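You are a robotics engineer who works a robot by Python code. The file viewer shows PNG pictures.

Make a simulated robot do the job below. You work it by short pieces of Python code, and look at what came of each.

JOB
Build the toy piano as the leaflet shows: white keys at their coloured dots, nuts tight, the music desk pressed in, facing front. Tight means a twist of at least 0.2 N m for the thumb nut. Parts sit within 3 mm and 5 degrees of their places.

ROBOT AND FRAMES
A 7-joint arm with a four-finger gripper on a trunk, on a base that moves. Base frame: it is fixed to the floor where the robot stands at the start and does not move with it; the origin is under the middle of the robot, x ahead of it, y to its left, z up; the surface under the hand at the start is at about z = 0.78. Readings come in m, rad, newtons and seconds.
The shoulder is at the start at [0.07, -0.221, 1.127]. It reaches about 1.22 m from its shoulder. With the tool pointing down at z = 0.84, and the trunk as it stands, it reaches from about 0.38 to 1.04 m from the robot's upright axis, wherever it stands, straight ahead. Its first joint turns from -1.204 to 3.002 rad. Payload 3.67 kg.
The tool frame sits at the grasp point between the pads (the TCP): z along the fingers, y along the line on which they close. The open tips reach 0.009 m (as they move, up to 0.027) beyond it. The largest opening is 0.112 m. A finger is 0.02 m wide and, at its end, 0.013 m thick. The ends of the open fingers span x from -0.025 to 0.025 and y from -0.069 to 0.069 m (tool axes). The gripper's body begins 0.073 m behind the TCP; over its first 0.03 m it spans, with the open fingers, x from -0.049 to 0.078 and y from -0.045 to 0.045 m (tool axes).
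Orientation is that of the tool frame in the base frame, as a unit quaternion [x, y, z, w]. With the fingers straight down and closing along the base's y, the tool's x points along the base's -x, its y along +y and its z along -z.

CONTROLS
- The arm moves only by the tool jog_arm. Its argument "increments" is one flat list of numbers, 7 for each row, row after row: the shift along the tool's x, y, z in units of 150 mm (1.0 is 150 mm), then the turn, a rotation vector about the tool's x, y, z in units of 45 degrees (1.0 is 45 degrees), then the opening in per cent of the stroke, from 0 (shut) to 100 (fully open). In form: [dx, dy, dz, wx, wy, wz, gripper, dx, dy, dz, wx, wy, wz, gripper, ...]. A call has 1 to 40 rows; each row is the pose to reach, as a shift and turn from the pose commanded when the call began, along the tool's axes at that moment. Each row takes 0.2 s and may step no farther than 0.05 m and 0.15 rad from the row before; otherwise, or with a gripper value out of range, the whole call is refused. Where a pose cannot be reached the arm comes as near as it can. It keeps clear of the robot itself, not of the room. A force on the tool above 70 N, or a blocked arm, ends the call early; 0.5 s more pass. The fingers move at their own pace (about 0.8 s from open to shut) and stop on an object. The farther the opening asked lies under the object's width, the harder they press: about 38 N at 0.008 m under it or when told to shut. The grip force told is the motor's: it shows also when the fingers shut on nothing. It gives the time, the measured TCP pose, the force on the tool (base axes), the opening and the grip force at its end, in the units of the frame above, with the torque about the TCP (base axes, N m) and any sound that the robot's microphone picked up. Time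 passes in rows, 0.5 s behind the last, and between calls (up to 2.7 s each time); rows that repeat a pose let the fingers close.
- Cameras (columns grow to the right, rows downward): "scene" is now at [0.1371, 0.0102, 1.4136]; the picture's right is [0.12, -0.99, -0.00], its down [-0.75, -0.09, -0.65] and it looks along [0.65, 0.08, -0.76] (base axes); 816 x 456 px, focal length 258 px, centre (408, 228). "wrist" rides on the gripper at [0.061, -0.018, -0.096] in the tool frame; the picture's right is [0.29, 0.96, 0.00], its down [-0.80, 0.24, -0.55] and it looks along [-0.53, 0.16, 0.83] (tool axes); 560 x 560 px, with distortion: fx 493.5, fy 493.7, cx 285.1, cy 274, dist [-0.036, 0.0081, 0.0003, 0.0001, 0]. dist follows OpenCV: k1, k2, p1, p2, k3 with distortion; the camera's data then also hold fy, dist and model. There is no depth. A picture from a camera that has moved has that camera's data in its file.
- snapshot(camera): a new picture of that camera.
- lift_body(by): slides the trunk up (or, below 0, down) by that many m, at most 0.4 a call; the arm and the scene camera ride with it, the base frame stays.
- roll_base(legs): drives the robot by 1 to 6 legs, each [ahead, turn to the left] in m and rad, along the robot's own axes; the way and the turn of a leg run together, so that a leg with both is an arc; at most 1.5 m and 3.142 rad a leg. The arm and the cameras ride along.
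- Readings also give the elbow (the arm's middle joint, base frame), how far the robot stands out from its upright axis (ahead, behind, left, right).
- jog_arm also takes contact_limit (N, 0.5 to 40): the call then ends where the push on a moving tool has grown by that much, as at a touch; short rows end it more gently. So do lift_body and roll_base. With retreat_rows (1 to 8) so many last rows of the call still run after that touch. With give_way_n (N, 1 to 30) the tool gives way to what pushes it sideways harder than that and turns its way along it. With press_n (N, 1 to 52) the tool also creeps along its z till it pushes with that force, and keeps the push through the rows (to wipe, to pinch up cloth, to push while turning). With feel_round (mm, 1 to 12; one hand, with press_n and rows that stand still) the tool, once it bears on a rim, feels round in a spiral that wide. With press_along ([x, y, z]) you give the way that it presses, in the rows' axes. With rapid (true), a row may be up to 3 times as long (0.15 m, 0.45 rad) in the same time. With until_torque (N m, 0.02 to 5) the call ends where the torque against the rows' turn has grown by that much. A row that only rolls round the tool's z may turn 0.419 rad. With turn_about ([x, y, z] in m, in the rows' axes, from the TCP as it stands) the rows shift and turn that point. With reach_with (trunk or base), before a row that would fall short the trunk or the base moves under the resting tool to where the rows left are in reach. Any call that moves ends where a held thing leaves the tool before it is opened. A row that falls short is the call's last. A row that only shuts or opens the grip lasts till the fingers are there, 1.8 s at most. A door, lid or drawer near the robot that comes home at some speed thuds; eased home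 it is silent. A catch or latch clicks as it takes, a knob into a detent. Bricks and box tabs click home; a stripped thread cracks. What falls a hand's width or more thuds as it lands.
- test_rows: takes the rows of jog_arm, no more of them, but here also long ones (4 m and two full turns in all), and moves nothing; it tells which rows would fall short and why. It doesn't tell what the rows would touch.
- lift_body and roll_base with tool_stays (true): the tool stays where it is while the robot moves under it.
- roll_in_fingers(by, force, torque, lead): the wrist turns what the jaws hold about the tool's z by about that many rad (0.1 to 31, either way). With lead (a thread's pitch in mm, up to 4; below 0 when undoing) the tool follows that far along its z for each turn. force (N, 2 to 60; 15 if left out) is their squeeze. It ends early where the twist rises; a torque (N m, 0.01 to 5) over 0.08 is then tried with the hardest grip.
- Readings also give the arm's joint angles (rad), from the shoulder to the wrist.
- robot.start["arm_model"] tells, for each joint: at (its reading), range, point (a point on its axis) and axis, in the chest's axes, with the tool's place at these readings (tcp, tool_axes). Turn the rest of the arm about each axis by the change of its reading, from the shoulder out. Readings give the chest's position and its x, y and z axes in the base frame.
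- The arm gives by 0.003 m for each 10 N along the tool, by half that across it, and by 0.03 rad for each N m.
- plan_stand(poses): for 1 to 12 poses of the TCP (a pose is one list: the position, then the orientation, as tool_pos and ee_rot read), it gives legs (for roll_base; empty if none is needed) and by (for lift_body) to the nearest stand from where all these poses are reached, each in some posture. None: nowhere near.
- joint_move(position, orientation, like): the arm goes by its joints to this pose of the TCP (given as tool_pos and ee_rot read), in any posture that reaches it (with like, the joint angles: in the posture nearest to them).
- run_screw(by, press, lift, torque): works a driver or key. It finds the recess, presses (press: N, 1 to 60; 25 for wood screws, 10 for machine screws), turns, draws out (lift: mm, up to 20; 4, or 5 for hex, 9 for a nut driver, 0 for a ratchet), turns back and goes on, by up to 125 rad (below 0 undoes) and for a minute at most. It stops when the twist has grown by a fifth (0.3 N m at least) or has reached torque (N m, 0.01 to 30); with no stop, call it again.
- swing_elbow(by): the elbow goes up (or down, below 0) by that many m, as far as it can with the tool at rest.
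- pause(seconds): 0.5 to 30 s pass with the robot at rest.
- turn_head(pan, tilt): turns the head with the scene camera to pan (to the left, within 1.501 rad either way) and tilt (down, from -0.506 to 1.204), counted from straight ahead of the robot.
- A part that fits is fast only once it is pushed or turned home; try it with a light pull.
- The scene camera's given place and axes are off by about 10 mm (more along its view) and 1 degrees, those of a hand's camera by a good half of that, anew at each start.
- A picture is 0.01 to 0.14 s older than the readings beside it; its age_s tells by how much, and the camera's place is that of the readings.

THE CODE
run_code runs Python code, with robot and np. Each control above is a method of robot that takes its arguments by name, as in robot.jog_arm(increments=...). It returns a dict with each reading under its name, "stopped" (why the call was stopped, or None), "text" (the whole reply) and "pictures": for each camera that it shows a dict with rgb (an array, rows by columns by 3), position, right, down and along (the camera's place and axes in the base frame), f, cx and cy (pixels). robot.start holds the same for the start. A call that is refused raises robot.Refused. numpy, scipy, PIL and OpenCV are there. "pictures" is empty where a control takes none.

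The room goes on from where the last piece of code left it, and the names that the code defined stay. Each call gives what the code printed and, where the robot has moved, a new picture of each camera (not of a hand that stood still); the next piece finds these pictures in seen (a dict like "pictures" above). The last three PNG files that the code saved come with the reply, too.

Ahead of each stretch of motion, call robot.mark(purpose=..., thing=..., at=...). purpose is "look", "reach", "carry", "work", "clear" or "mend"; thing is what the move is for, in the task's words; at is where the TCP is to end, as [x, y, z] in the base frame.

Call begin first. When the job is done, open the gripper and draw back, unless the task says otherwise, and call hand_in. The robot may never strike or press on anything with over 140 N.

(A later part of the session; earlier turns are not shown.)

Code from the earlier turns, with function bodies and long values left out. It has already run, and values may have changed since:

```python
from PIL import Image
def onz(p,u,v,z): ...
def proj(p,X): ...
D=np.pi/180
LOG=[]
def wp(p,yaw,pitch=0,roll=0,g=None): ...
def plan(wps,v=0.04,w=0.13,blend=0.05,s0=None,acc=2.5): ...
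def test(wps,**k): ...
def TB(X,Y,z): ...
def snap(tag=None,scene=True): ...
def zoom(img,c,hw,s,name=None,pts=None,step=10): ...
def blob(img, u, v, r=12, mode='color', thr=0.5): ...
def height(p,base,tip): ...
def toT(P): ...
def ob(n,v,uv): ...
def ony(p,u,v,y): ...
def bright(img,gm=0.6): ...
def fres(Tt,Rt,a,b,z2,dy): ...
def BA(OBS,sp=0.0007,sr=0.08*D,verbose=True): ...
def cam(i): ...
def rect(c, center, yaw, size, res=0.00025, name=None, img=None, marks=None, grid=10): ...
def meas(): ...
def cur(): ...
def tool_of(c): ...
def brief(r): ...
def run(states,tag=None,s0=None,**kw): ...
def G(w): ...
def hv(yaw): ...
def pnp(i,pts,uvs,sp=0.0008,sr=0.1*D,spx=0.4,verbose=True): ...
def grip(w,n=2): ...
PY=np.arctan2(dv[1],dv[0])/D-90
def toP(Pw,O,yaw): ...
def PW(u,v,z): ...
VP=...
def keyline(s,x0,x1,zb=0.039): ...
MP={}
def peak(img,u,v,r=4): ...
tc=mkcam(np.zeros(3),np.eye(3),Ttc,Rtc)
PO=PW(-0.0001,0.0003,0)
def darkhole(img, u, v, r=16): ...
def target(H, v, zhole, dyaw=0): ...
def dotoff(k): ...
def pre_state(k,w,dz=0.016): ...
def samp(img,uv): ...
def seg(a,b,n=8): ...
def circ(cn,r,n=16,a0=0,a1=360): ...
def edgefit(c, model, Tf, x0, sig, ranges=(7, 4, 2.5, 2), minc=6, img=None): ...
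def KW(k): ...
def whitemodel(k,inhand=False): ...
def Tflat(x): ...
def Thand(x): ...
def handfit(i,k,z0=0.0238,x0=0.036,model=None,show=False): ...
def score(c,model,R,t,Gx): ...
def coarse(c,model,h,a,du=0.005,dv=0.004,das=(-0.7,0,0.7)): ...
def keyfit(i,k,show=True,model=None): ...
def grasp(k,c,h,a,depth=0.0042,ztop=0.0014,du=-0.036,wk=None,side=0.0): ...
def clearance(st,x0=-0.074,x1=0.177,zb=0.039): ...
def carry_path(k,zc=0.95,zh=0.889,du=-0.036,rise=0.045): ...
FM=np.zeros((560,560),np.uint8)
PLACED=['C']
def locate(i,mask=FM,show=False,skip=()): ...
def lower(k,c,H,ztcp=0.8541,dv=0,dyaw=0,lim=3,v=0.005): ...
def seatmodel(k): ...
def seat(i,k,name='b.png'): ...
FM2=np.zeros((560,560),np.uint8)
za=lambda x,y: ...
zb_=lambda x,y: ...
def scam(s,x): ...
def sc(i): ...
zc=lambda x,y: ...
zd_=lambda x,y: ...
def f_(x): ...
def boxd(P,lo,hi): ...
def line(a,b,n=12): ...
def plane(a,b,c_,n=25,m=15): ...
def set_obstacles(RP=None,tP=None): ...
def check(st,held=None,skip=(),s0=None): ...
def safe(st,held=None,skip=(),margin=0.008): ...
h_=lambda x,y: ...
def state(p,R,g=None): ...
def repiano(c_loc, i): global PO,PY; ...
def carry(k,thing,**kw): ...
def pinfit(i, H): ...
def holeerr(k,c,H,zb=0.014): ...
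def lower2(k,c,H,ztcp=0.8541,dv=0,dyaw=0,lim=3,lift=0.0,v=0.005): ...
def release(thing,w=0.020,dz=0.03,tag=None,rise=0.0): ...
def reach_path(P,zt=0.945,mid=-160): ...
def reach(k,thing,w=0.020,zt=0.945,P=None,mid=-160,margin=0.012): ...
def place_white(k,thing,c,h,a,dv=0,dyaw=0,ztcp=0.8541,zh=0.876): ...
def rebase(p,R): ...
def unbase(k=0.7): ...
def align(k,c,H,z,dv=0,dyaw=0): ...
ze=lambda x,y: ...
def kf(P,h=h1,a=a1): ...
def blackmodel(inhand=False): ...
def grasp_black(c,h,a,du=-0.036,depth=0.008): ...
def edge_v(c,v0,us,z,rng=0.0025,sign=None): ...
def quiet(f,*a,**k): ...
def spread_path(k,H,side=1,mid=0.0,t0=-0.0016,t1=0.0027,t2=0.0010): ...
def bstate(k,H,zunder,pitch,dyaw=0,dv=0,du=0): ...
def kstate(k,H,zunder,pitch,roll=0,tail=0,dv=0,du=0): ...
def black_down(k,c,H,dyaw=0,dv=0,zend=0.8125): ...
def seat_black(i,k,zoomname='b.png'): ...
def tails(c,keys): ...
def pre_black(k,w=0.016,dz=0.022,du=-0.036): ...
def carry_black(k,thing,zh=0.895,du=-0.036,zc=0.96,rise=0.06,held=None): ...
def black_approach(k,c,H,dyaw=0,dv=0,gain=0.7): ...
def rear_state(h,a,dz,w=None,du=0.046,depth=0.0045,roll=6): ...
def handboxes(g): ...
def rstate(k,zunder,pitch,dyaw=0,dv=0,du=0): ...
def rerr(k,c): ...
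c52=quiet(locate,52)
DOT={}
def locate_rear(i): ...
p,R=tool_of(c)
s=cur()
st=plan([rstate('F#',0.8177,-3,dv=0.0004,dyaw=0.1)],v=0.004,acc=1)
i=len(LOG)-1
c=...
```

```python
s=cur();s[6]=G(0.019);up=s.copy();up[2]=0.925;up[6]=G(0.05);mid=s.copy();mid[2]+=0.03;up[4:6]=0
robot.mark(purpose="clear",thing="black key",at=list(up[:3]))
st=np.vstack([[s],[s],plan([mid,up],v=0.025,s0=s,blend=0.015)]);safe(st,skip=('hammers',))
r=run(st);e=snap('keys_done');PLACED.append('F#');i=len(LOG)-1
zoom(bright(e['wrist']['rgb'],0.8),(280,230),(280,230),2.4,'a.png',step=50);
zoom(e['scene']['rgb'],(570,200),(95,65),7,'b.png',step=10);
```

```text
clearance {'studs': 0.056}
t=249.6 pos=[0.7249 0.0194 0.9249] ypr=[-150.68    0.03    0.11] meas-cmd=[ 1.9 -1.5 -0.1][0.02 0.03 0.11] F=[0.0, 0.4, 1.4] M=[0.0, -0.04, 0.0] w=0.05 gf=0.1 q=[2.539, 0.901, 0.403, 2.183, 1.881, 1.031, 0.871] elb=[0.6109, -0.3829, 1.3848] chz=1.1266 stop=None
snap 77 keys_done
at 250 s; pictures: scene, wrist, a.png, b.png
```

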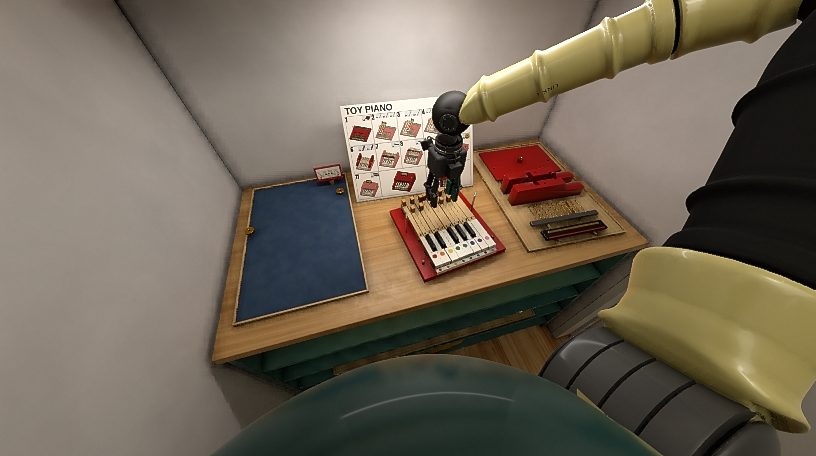

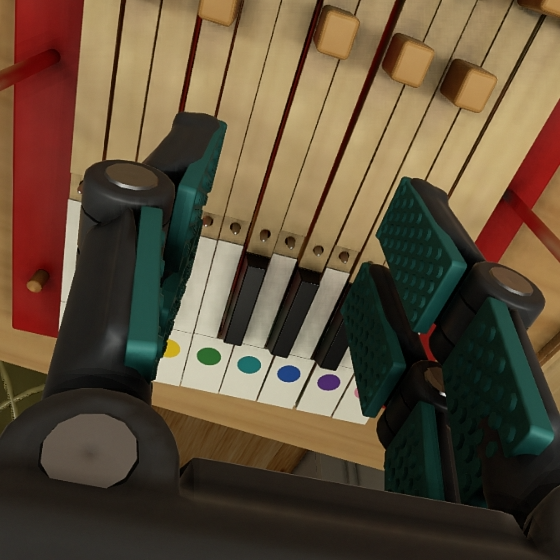

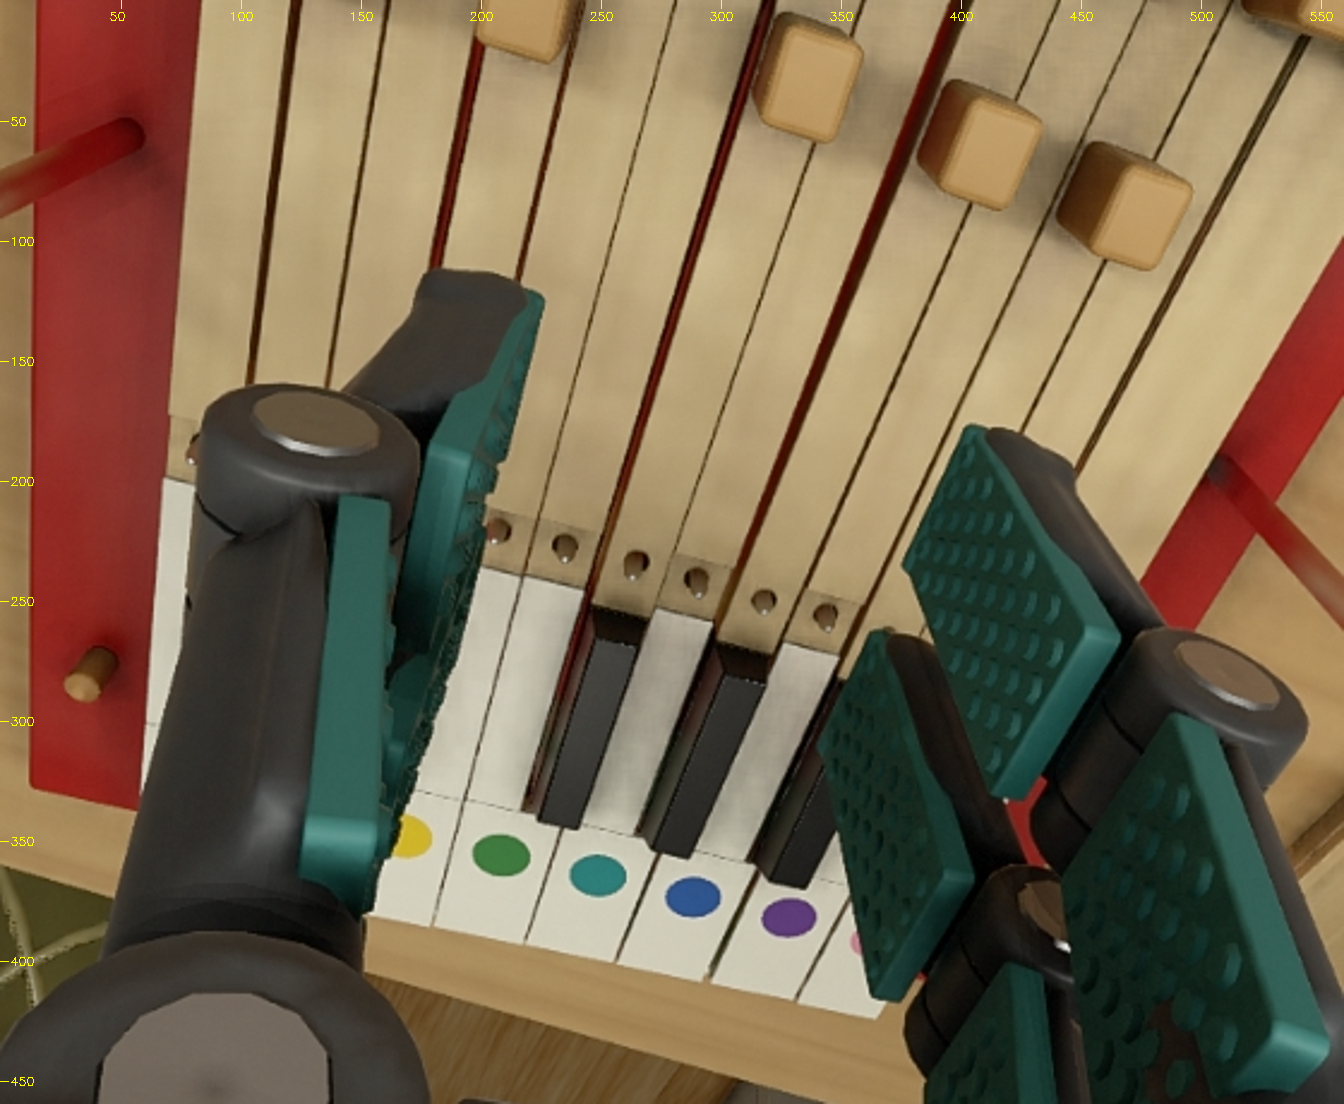

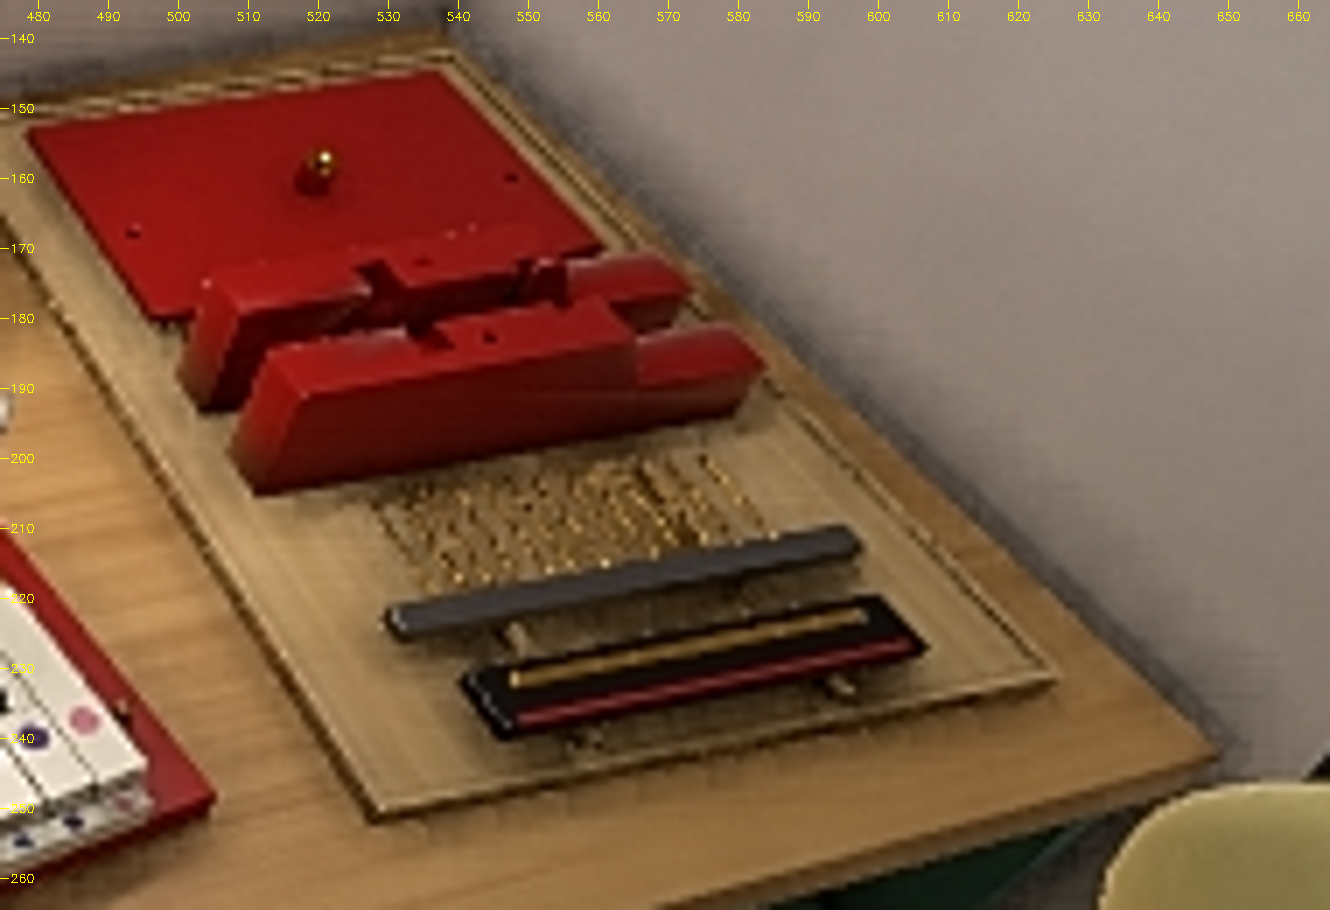

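```python
s77=sc(77);zf=lambda x,y:(475+x/7-0.43,135+y/7-0.43)
def S_(xy,z): return onz(s77,*zf(*xy),z)
b1=S_((257,495),0.788);t1=height(s77,b1,zf(305,392));print('near cheek back bottom',toT(b1),'top z',t1[2]);zc_=t1[2]
b2=S_((735,417),0.788);t2=height(s77,b2,zf(765,367));print('front bottom',toT(b2),t2[2])
for n,xy,z in(('nearTopFar',(268,347),zc_),('nearHole',(490,337),zc_),('farHole',(424,262),zc_),('farBackBottom',(203,412),0.788),('farTopNear',(238,304),zc_),('farTopFar',(204,268),zc_),('farFrontTop',(693,291),t2[2]),('barL',(400,622),0.812),('barR',(852,537),0.812),('boardL1',(462,680),0.805),('boardL2',(503,735),0.805),('boardR1',(877,596),0.805),('boardR2',(928,648),0.805),('lidBL',(25,132),0.794),('lidBR',(440,70),0.794),('lidFL',(152,318),0.794),('lidFR',(603,244),0.794),('lidH1',(133,233),0.794),('lidH2',(512,178),0.794),('knob',(313,187),0.794),('trayFR',(1055,680),0.793),('tblFR',(1222,757),0.785),('tblBR',(462,25),0.785)): print(n,toT(S_(xy,z)))
```

```text
near cheek back bottom [ 0.6998 -0.5077  0.788 ] top z 0.8547451923843412
front bottom [ 0.6893 -0.7668  0.788 ] 0.8199641720227909
nearTopFar [ 0.731  -0.5076  0.8547]
nearHole [ 0.7115 -0.6114  0.8547]
farHole [ 0.7683 -0.6122  0.8547]
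farBackBottom [ 0.7593 -0.5104  0.788 ]
farTopNear [ 0.7624 -0.5093  0.8547]
farTopFar [ 0.7908 -0.5065  0.8547]
farFrontTop [ 0.7494 -0.7691  0.82  ]
barL [ 0.5948 -0.5106  0.812 ]
barR [ 0.5887 -0.737   0.812 ]
boardL1 [ 0.5636 -0.5242  0.805 ]
boardL2 [ 0.5332 -0.5241  0.805 ]
boardR1 [ 0.5598 -0.731   0.805 ]
boardR2 [ 0.5286 -0.7311  0.805 ]
lidBL [ 0.9951 -0.5191  0.794 ]
lidBR [ 0.9914 -0.7883  0.794 ]
lidFL [ 0.8255 -0.5141  0.794 ]
lidFR [ 0.8205 -0.7805  0.794 ]
lidH1 [ 0.8932 -0.537   0.794 ]
lidH2 [ 0.8854 -0.7673  0.794 ]
knob [ 0.906  -0.6539  0.794 ]
trayFR [ 0.5059 -0.7859  0.793 ]
tblFR [ 0.4567 -0.8327  0.785 ]
tblBR [ 1.0441 -0.8411  0.785 ]
at 250 s; pictures: none, as the robot has not moved
```

```python
unbase(0.3)
P=wp(TB(0.7105,-0.633,0.965),-71.3,g=G(0.06))
s=cur();A=s.copy();A[2]=0.965;A[:2]+=(P[:2]-s[:2])*0.12;A[3]+=(P[3]-s[3])*0.1
t=test([A,P,wp(TB(0.7105,-0.633,0.862),-71.3)],w=0.14);assert 'every row' in t['text']
st=plan([A,P],w=0.14,blend=0.05);safe(st,margin=0.015)
robot.mark(purpose="reach",thing="left side cheek",at=list(TB(0.7105,-0.633,0.862)))
r=run(np.vstack([st,st[-1:]]));e=snap('cheekL_hi');print(toT(np.array(r['elbow'])),r['stands out'])
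zoom(bright(e['wrist']['rgb'],0.75),(280,230),(280,230),2.6,'a.png',step=50);
```

```text
15 every row is in reach
clearance {'studs': 0.045, 'hammers': 0.054}
t=253.4 pos=[ 0.8898 -0.3343  0.9675] ypr=[-71.61   0.09   0.07] meas-cmd=[-0.4  2.   2.5][-0.31  0.09  0.07] F=[0.1, -0.9, -0.8] M=[0.01, 0.05, 0.0] w=0.0593 gf=0.1 q=[2.613, 1.656, 0.724, 1.78, 1.529, 1.777, -1.222] elb=[0.4902, -0.5871, 1.0969] chz=1.1284 stop=None
snap 78 cheekL_hi
[ 0.2472 -0.7238  1.0969] [0.608, 0.28, 0.3, 0.824]
at 253 s; pictures: scene, wrist, a.png
```

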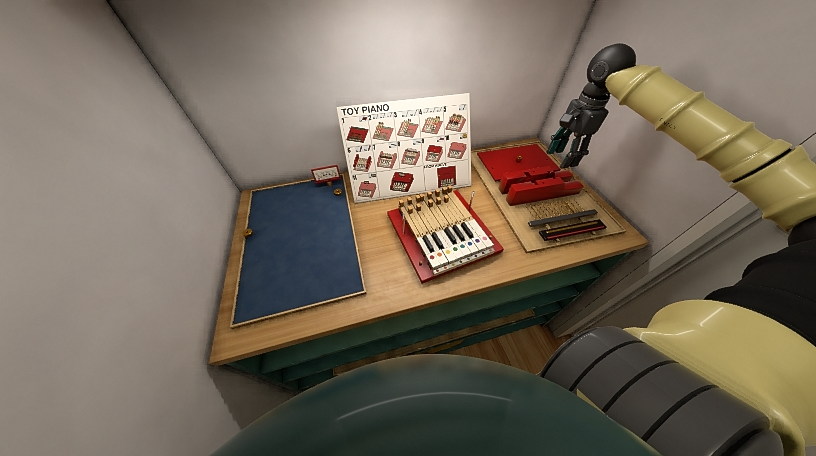

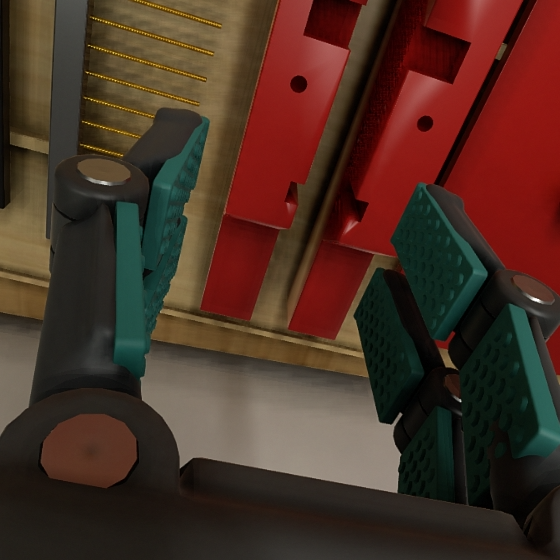

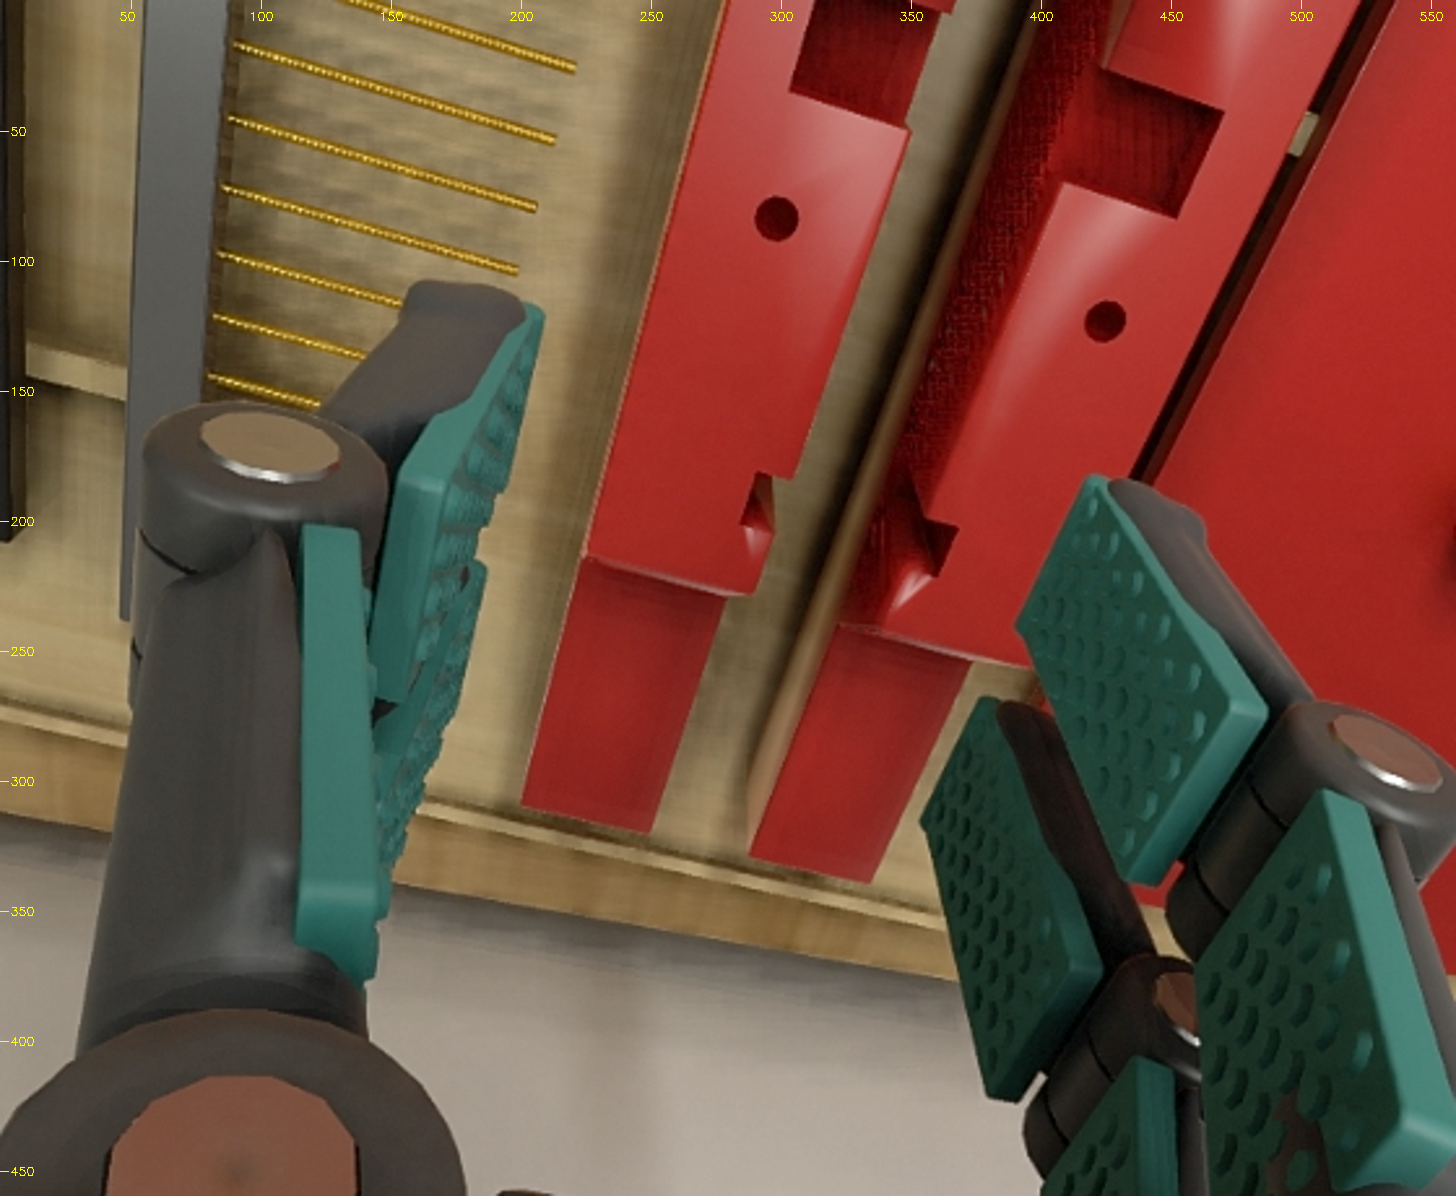

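```python
import inspect
print([(i,e['tag']) for i,e in enumerate(LOG)])
Image.fromarray(LOG[78]['wrist']['rgb']).resize((1120,1120),Image.BICUBIC).save('a.png')
Image.fromarray(LOG[78]['scene']['rgb']).resize((1632,912),Image.BICUBIC).save('b.png')
```

```text
[(0, 'start'), (1, 'rolled'), (2, 'leafL'), (3, 'leafR'), (4, 'base1'), (5, 'red_hi'), (6, 'red_pre'), (7, 'red_grip'), (8, 'red_lift'), (9, 'red_hov'), (10, 'red_down'), (11, 'released'), (12, 'D_pre'), (13, 'D_pre'), (14, 'D_hov'), (15, 'D_down'), (16, 'released'), (17, 'E_pre'), (18, 'rail_pre'), (19, 'piano_lift'), (20, 'piano_down'), (21, 'released'), (22, 'rim_pre'), (23, 'tray_back'), (24, 'E_pre'), (25, 'E_hov'), (26, 'E_down'), (27, 'released'), (28, 'F_pre'), (29, 'F_hov'), (30, 'F_down'), (31, 'released'), (32, 'G_pre'), (33, 'G_hov'), (34, 'G_down'), (35, 'released'), (36, 'A_pre'), (37, 'A_hov'), (38, 'A_down'), (39, 'A_down'), (40, 'released'), (41, 'B_pre'), (42, 'B_hov'), (43, 'B_al'), (44, 'B_down'), (45, 'released'), (46, 'C2_pre'), (47, 'C2_hov'), (48, 'C2_down'), (49, 'released'), (50, 'K1_pre'), (51, 'C#_hov'), (52, 'C#_al'), (53, 'C#_spread'), (54, 'C#_down'), (55, 'released'), (56, 'K2_pre'), (57, 'D#_hov'), (58, 'D#_al'), (59, 'D#_down'), (60, 'released'), (61, 'K3_pre'), (62, 'G#_hov'), (63, 'G#_al'), (64, 'G#_down'), (65, 'released'), (66, 'K4_pre'), (67, 'A#_hov'), (68, 'A#_al'), (69, 'A#_down'), (70, 'released'), (71, 'K5_pre'), (72, 'K5_on'), (73, 'K5_lift'), (74, 'F#_hov'), (75, 'F#_al'), (76, 'F#_down'), (77, 'keys_done'), (78, 'cheekL_hi')]
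at 253 s; pictures: a.png, b.png
```

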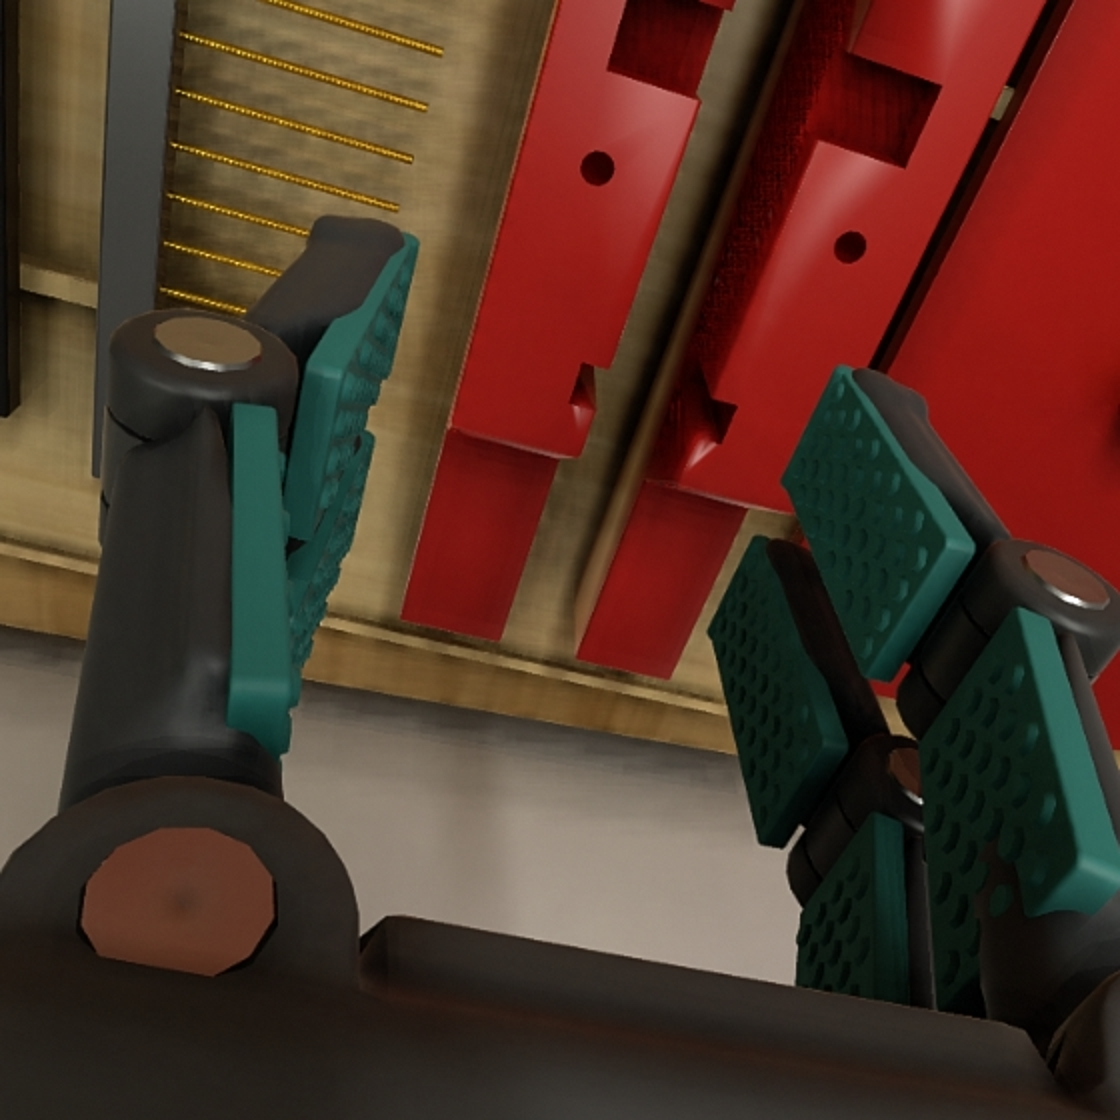

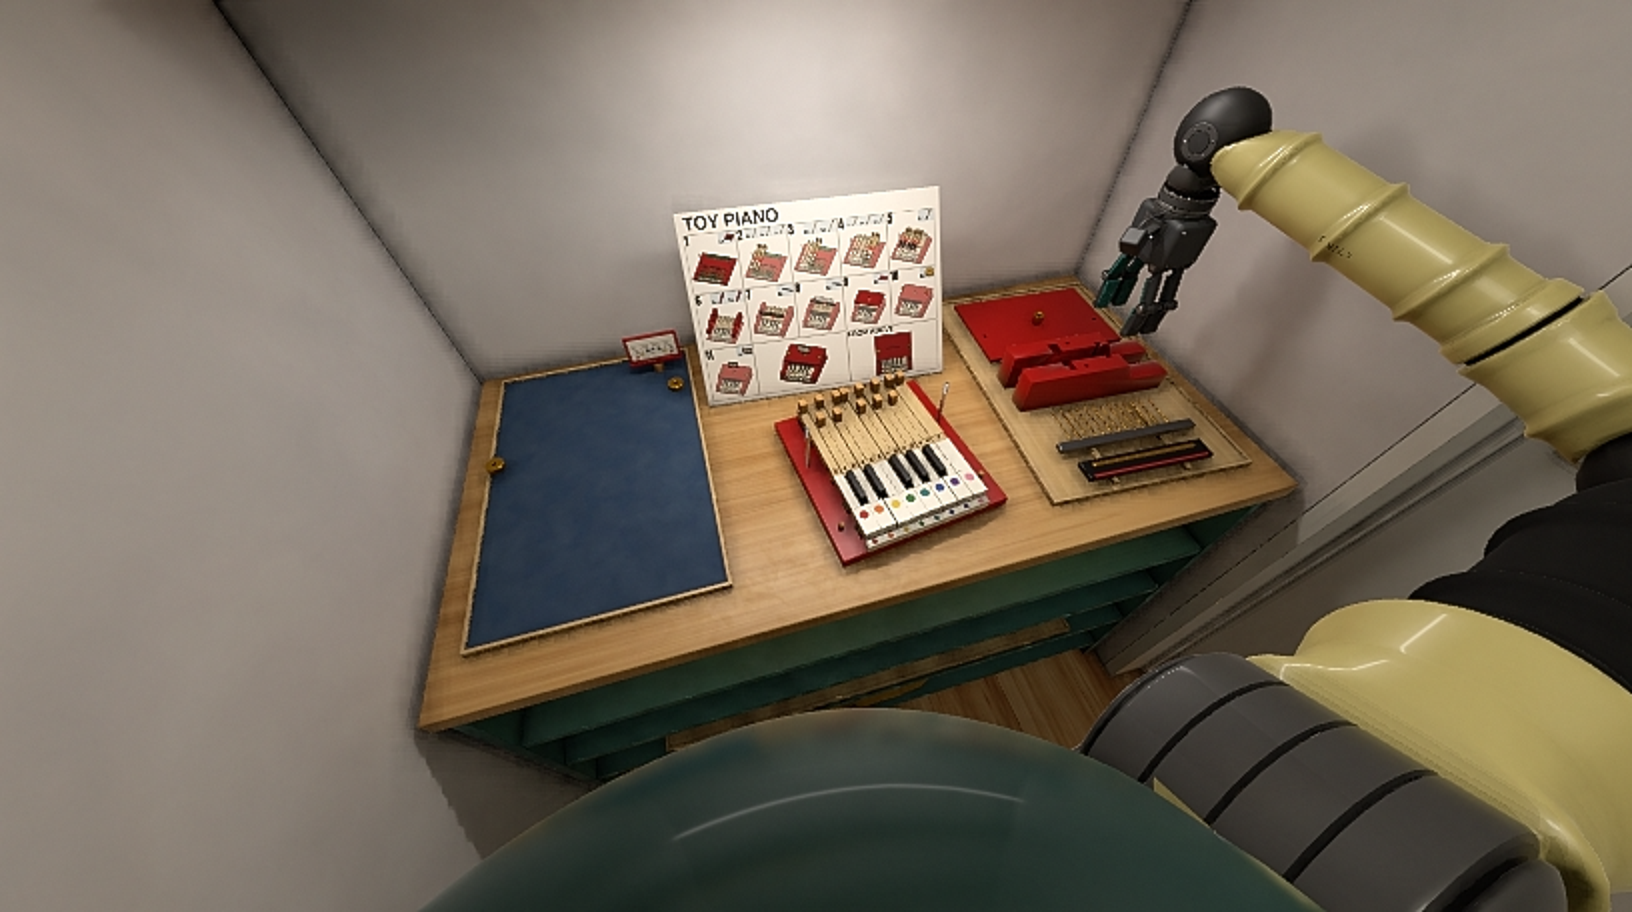

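```python
Image.fromarray(LOG[2]['wrist']['rgb']).resize((1400,1400),Image.LANCZOS).save('a.png')
Image.fromarray(LOG[3]['wrist']['rgb']).resize((1400,1400),Image.LANCZOS).save('b.png')
zoom(bright(LOG[78]['wrist']['rgb'],0.7),(340,175),(150,175),4,'c.png',step=20)
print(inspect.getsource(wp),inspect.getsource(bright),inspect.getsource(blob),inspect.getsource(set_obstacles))
print(PO,PY,{k:np.round(v,4) for k,v in MP.items()})
```

```text
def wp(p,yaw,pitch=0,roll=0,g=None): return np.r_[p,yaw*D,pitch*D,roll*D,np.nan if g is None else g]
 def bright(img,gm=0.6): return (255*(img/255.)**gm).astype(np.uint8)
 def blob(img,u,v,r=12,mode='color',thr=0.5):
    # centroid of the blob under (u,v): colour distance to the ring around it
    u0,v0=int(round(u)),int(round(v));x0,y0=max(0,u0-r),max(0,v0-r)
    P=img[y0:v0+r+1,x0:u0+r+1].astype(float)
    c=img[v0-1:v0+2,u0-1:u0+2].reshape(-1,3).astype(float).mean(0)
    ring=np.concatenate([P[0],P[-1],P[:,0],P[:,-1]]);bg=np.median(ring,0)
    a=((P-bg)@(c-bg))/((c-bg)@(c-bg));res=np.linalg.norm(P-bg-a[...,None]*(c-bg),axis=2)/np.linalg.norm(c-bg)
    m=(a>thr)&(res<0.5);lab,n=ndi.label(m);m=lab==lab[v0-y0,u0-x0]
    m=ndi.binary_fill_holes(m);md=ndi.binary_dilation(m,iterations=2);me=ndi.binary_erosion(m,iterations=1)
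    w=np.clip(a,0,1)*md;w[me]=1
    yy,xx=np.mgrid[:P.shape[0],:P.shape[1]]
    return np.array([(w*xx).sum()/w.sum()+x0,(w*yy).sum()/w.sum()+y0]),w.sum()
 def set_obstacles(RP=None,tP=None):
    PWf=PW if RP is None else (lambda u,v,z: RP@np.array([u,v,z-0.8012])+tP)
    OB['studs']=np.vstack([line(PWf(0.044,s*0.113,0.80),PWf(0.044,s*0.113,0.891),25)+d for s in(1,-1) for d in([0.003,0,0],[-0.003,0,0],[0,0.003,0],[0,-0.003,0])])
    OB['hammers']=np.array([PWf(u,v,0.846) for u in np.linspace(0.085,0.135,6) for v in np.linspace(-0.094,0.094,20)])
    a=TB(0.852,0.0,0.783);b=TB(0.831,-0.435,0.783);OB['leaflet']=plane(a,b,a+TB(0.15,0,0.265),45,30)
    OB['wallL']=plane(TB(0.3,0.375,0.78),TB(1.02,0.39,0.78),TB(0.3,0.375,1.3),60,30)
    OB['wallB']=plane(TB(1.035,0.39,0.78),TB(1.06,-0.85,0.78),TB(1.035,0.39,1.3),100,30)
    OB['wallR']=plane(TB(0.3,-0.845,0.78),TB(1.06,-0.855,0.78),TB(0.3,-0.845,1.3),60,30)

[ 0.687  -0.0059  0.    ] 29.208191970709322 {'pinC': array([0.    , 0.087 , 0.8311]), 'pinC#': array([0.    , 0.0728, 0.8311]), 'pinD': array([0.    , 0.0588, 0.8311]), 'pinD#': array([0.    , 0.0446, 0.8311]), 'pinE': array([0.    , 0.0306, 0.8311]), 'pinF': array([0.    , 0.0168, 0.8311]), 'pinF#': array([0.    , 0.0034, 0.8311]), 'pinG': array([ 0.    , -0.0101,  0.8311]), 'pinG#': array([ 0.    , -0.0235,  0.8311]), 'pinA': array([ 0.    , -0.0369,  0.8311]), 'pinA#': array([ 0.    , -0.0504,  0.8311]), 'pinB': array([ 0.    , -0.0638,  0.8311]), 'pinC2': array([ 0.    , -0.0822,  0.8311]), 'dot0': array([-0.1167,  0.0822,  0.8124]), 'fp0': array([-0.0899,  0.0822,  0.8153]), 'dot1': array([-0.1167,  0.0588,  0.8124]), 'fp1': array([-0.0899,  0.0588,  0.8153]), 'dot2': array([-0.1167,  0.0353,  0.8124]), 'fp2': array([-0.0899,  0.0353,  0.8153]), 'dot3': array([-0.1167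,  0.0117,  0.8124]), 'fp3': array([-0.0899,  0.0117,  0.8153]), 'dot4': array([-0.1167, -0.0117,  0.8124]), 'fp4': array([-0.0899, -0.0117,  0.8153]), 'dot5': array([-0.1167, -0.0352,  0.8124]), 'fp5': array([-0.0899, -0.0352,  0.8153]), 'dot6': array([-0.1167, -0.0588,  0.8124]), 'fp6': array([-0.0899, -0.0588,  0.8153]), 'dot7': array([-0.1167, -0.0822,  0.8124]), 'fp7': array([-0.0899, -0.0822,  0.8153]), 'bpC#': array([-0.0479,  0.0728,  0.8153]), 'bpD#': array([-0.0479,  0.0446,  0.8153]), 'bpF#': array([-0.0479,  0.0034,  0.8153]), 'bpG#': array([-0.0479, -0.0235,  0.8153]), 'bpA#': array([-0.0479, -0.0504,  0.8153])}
at 253 s; pictures: a.png, b.png, c.png
```

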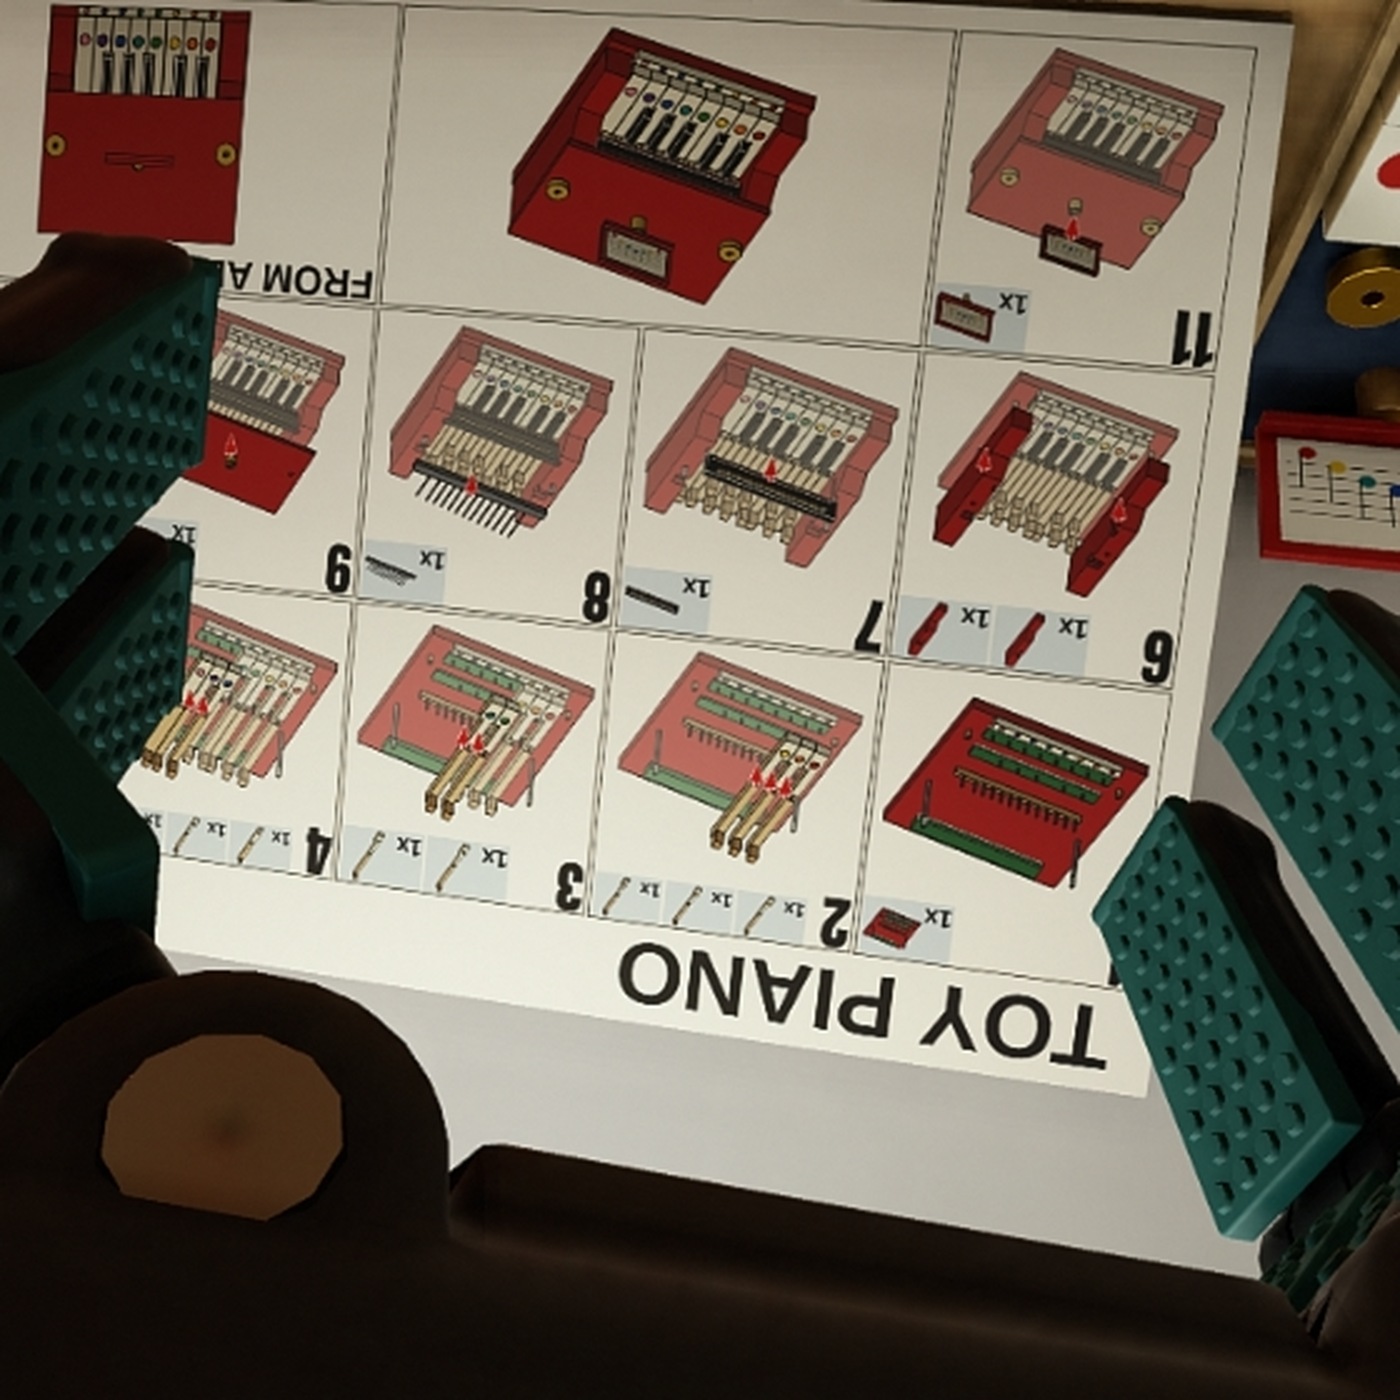

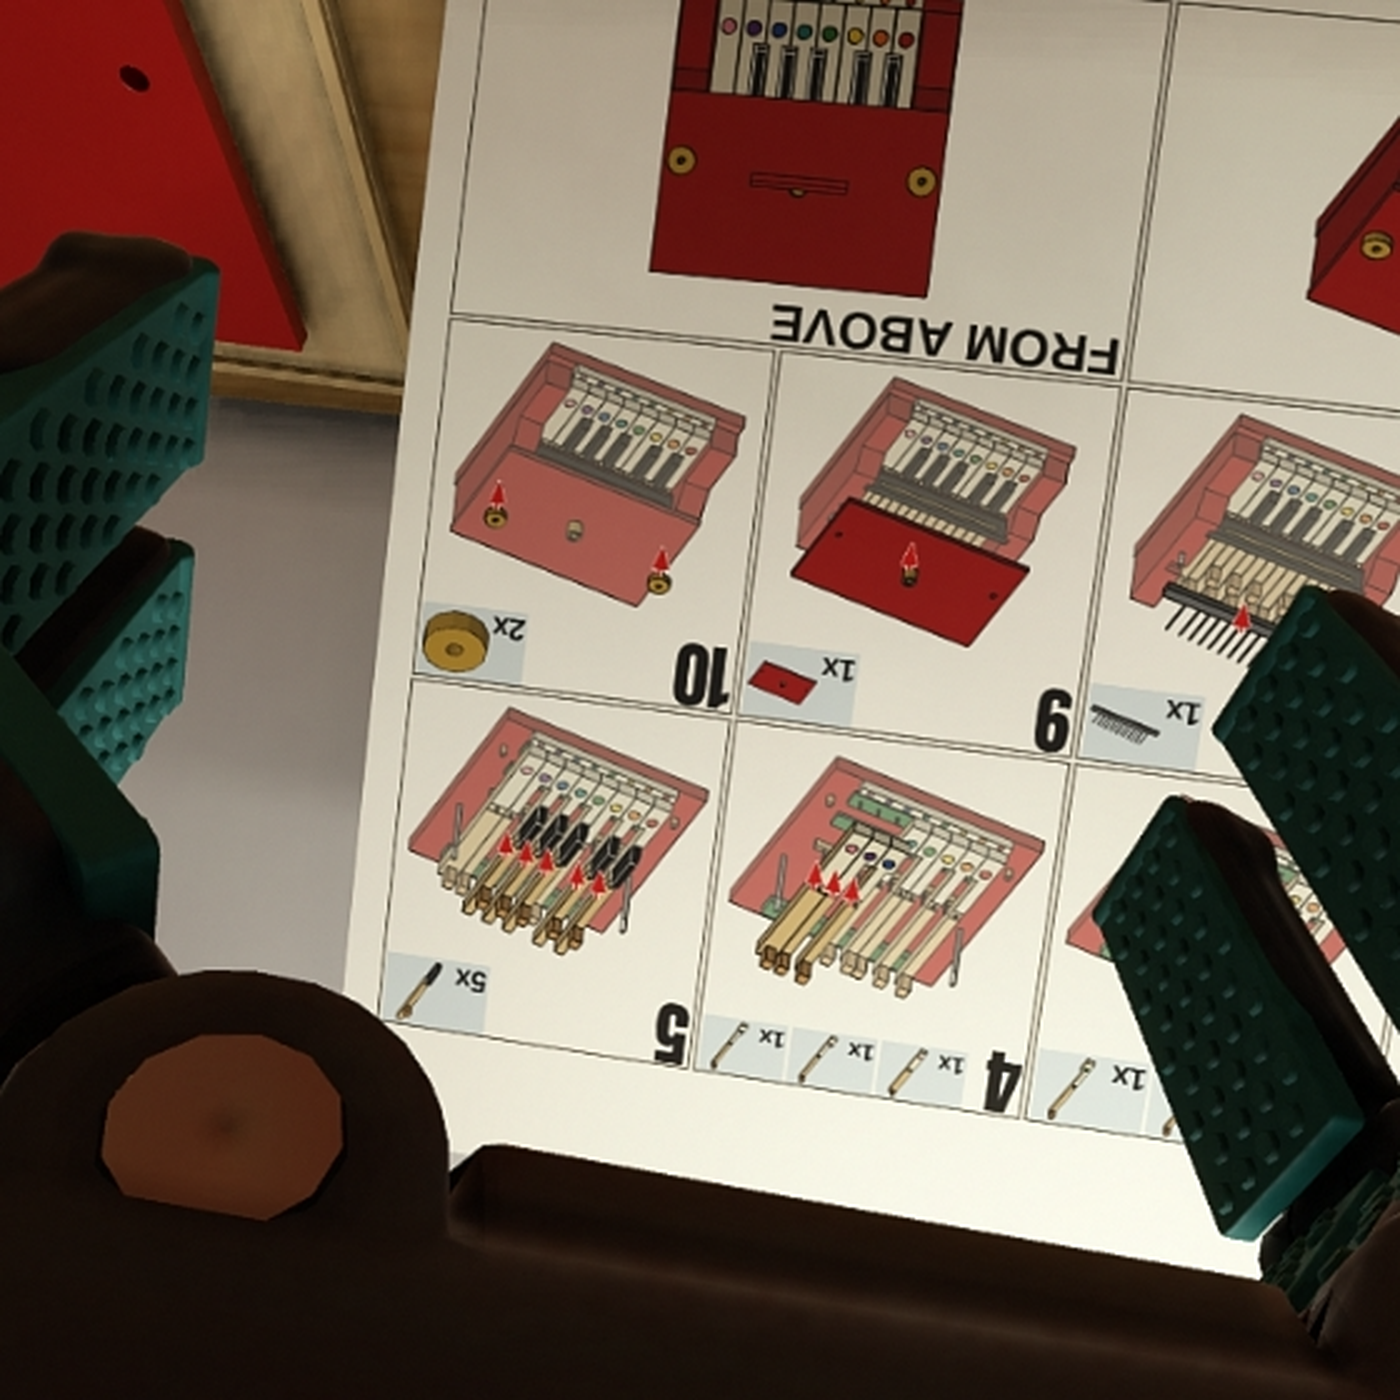

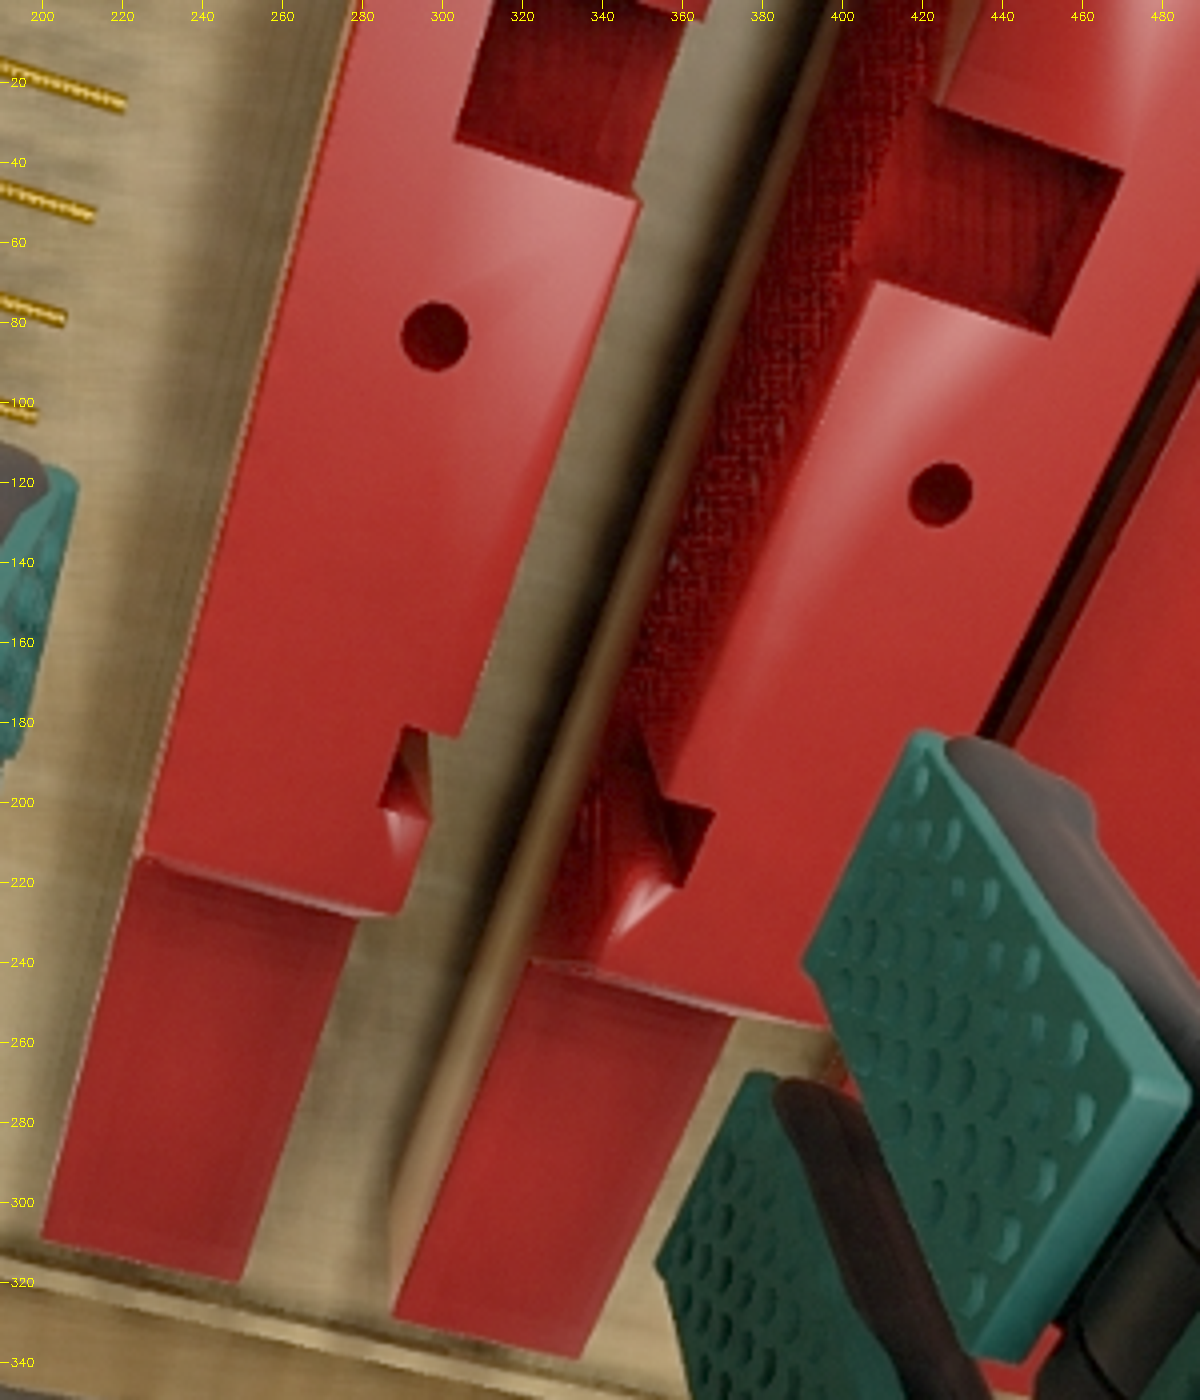

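```python
c=cam(78);img=c['rgb']
hl,_=blob(img,298,84,13);hr,_=blob(img,425,123,13);print(hl,_,hr)
ZC=0.8547
HL=onz(c,*hl,ZC);HR=onz(c,*hr,ZC);print(toT(HL),toT(HR))
rect(c,HL,108.7*D,(0.26,0.18),0.0002,'a.png',img=bright(img,0.8))
P={'pk_out_f':(303.3,34.5),'pk_in_f':(349.5,49.5),'pk_in_b':(365,5),'top_out_f':(224,213.5),'top_in_f':(289,228.5),'sl1':(290.5,181),'sl2':(284.2,201),'sl3':(304.5,184),'sl4':(297.5,204.5)}
for k,v in P.items(): print(k,np.round(toP(onz(c,*v,ZC),HL*[1,1,0],108.7)*1000,1))
for z in(0.815,0.82,0.825,0.83):
    print(z,[np.round(toP(onz(c,*v,z),HL*[1,1,0],108.7)*1000,1)[:2] for v in[(199.5,308.5),(249.5,320),(278.5,230),(288,328.5),(334.5,339),(373,254)]])
print(c['position'],np.linalg.norm(c['position']-HL))
```

```text
[298.2678  83.7068] 193.79300728268578 [424.6386 123.1353]
[ 0.7082 -0.6076  0.8547] [ 0.7664 -0.6095  0.8547]
pk_out_f [ 18.7   3.9 854.7]
pk_in_f [ 18.8 -15.8 854.7]
pk_in_b [ 35.8 -15.8 854.7]
top_out_f [-68.2  16.  854.7]
top_in_f [-67.  -16.6 854.7]
sl1 [-42.7  -9.9 854.7]
sl2 [-53.4 -10.  854.7]
sl3 [-42.3 -16.6 854.7]
sl4 [-53.3 -16.7 854.7]
0.815 [array([-160.7,   15. ]), array([-160.6,  -18.7]), array([-90.1, -17.9]), array([-160.3,  -45.3]), array([-160.1,  -78.5]), array([-89.4, -77.5])]
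0.82 [array([-156.7,   15.1]), array([-156.6,  -17.9]), array([-87.5, -17.1]), array([-156.3,  -44. ]), array([-156.1,  -76.6]), array([-86.8, -75.6])]
0.825 [array([-152.7,   15.2]), array([-152.6,  -17.2]), array([-84.9, -16.4]), array([-152.3,  -42.7]), array([-152.1,  -74.6]), array([-84.2, -73.6])]
0.83 [array([-148.7,   15.3]), array([-148.6,  -16.4]), array([-82.3, -15.6]), array([-148.3,  -41.5]), array([-148.1,  -72.7]), array([-81.6, -71.7])]
[ 0.8455 -0.2784  1.0703] 0.22101932820763548
at 253 s; pictures: a.png
```

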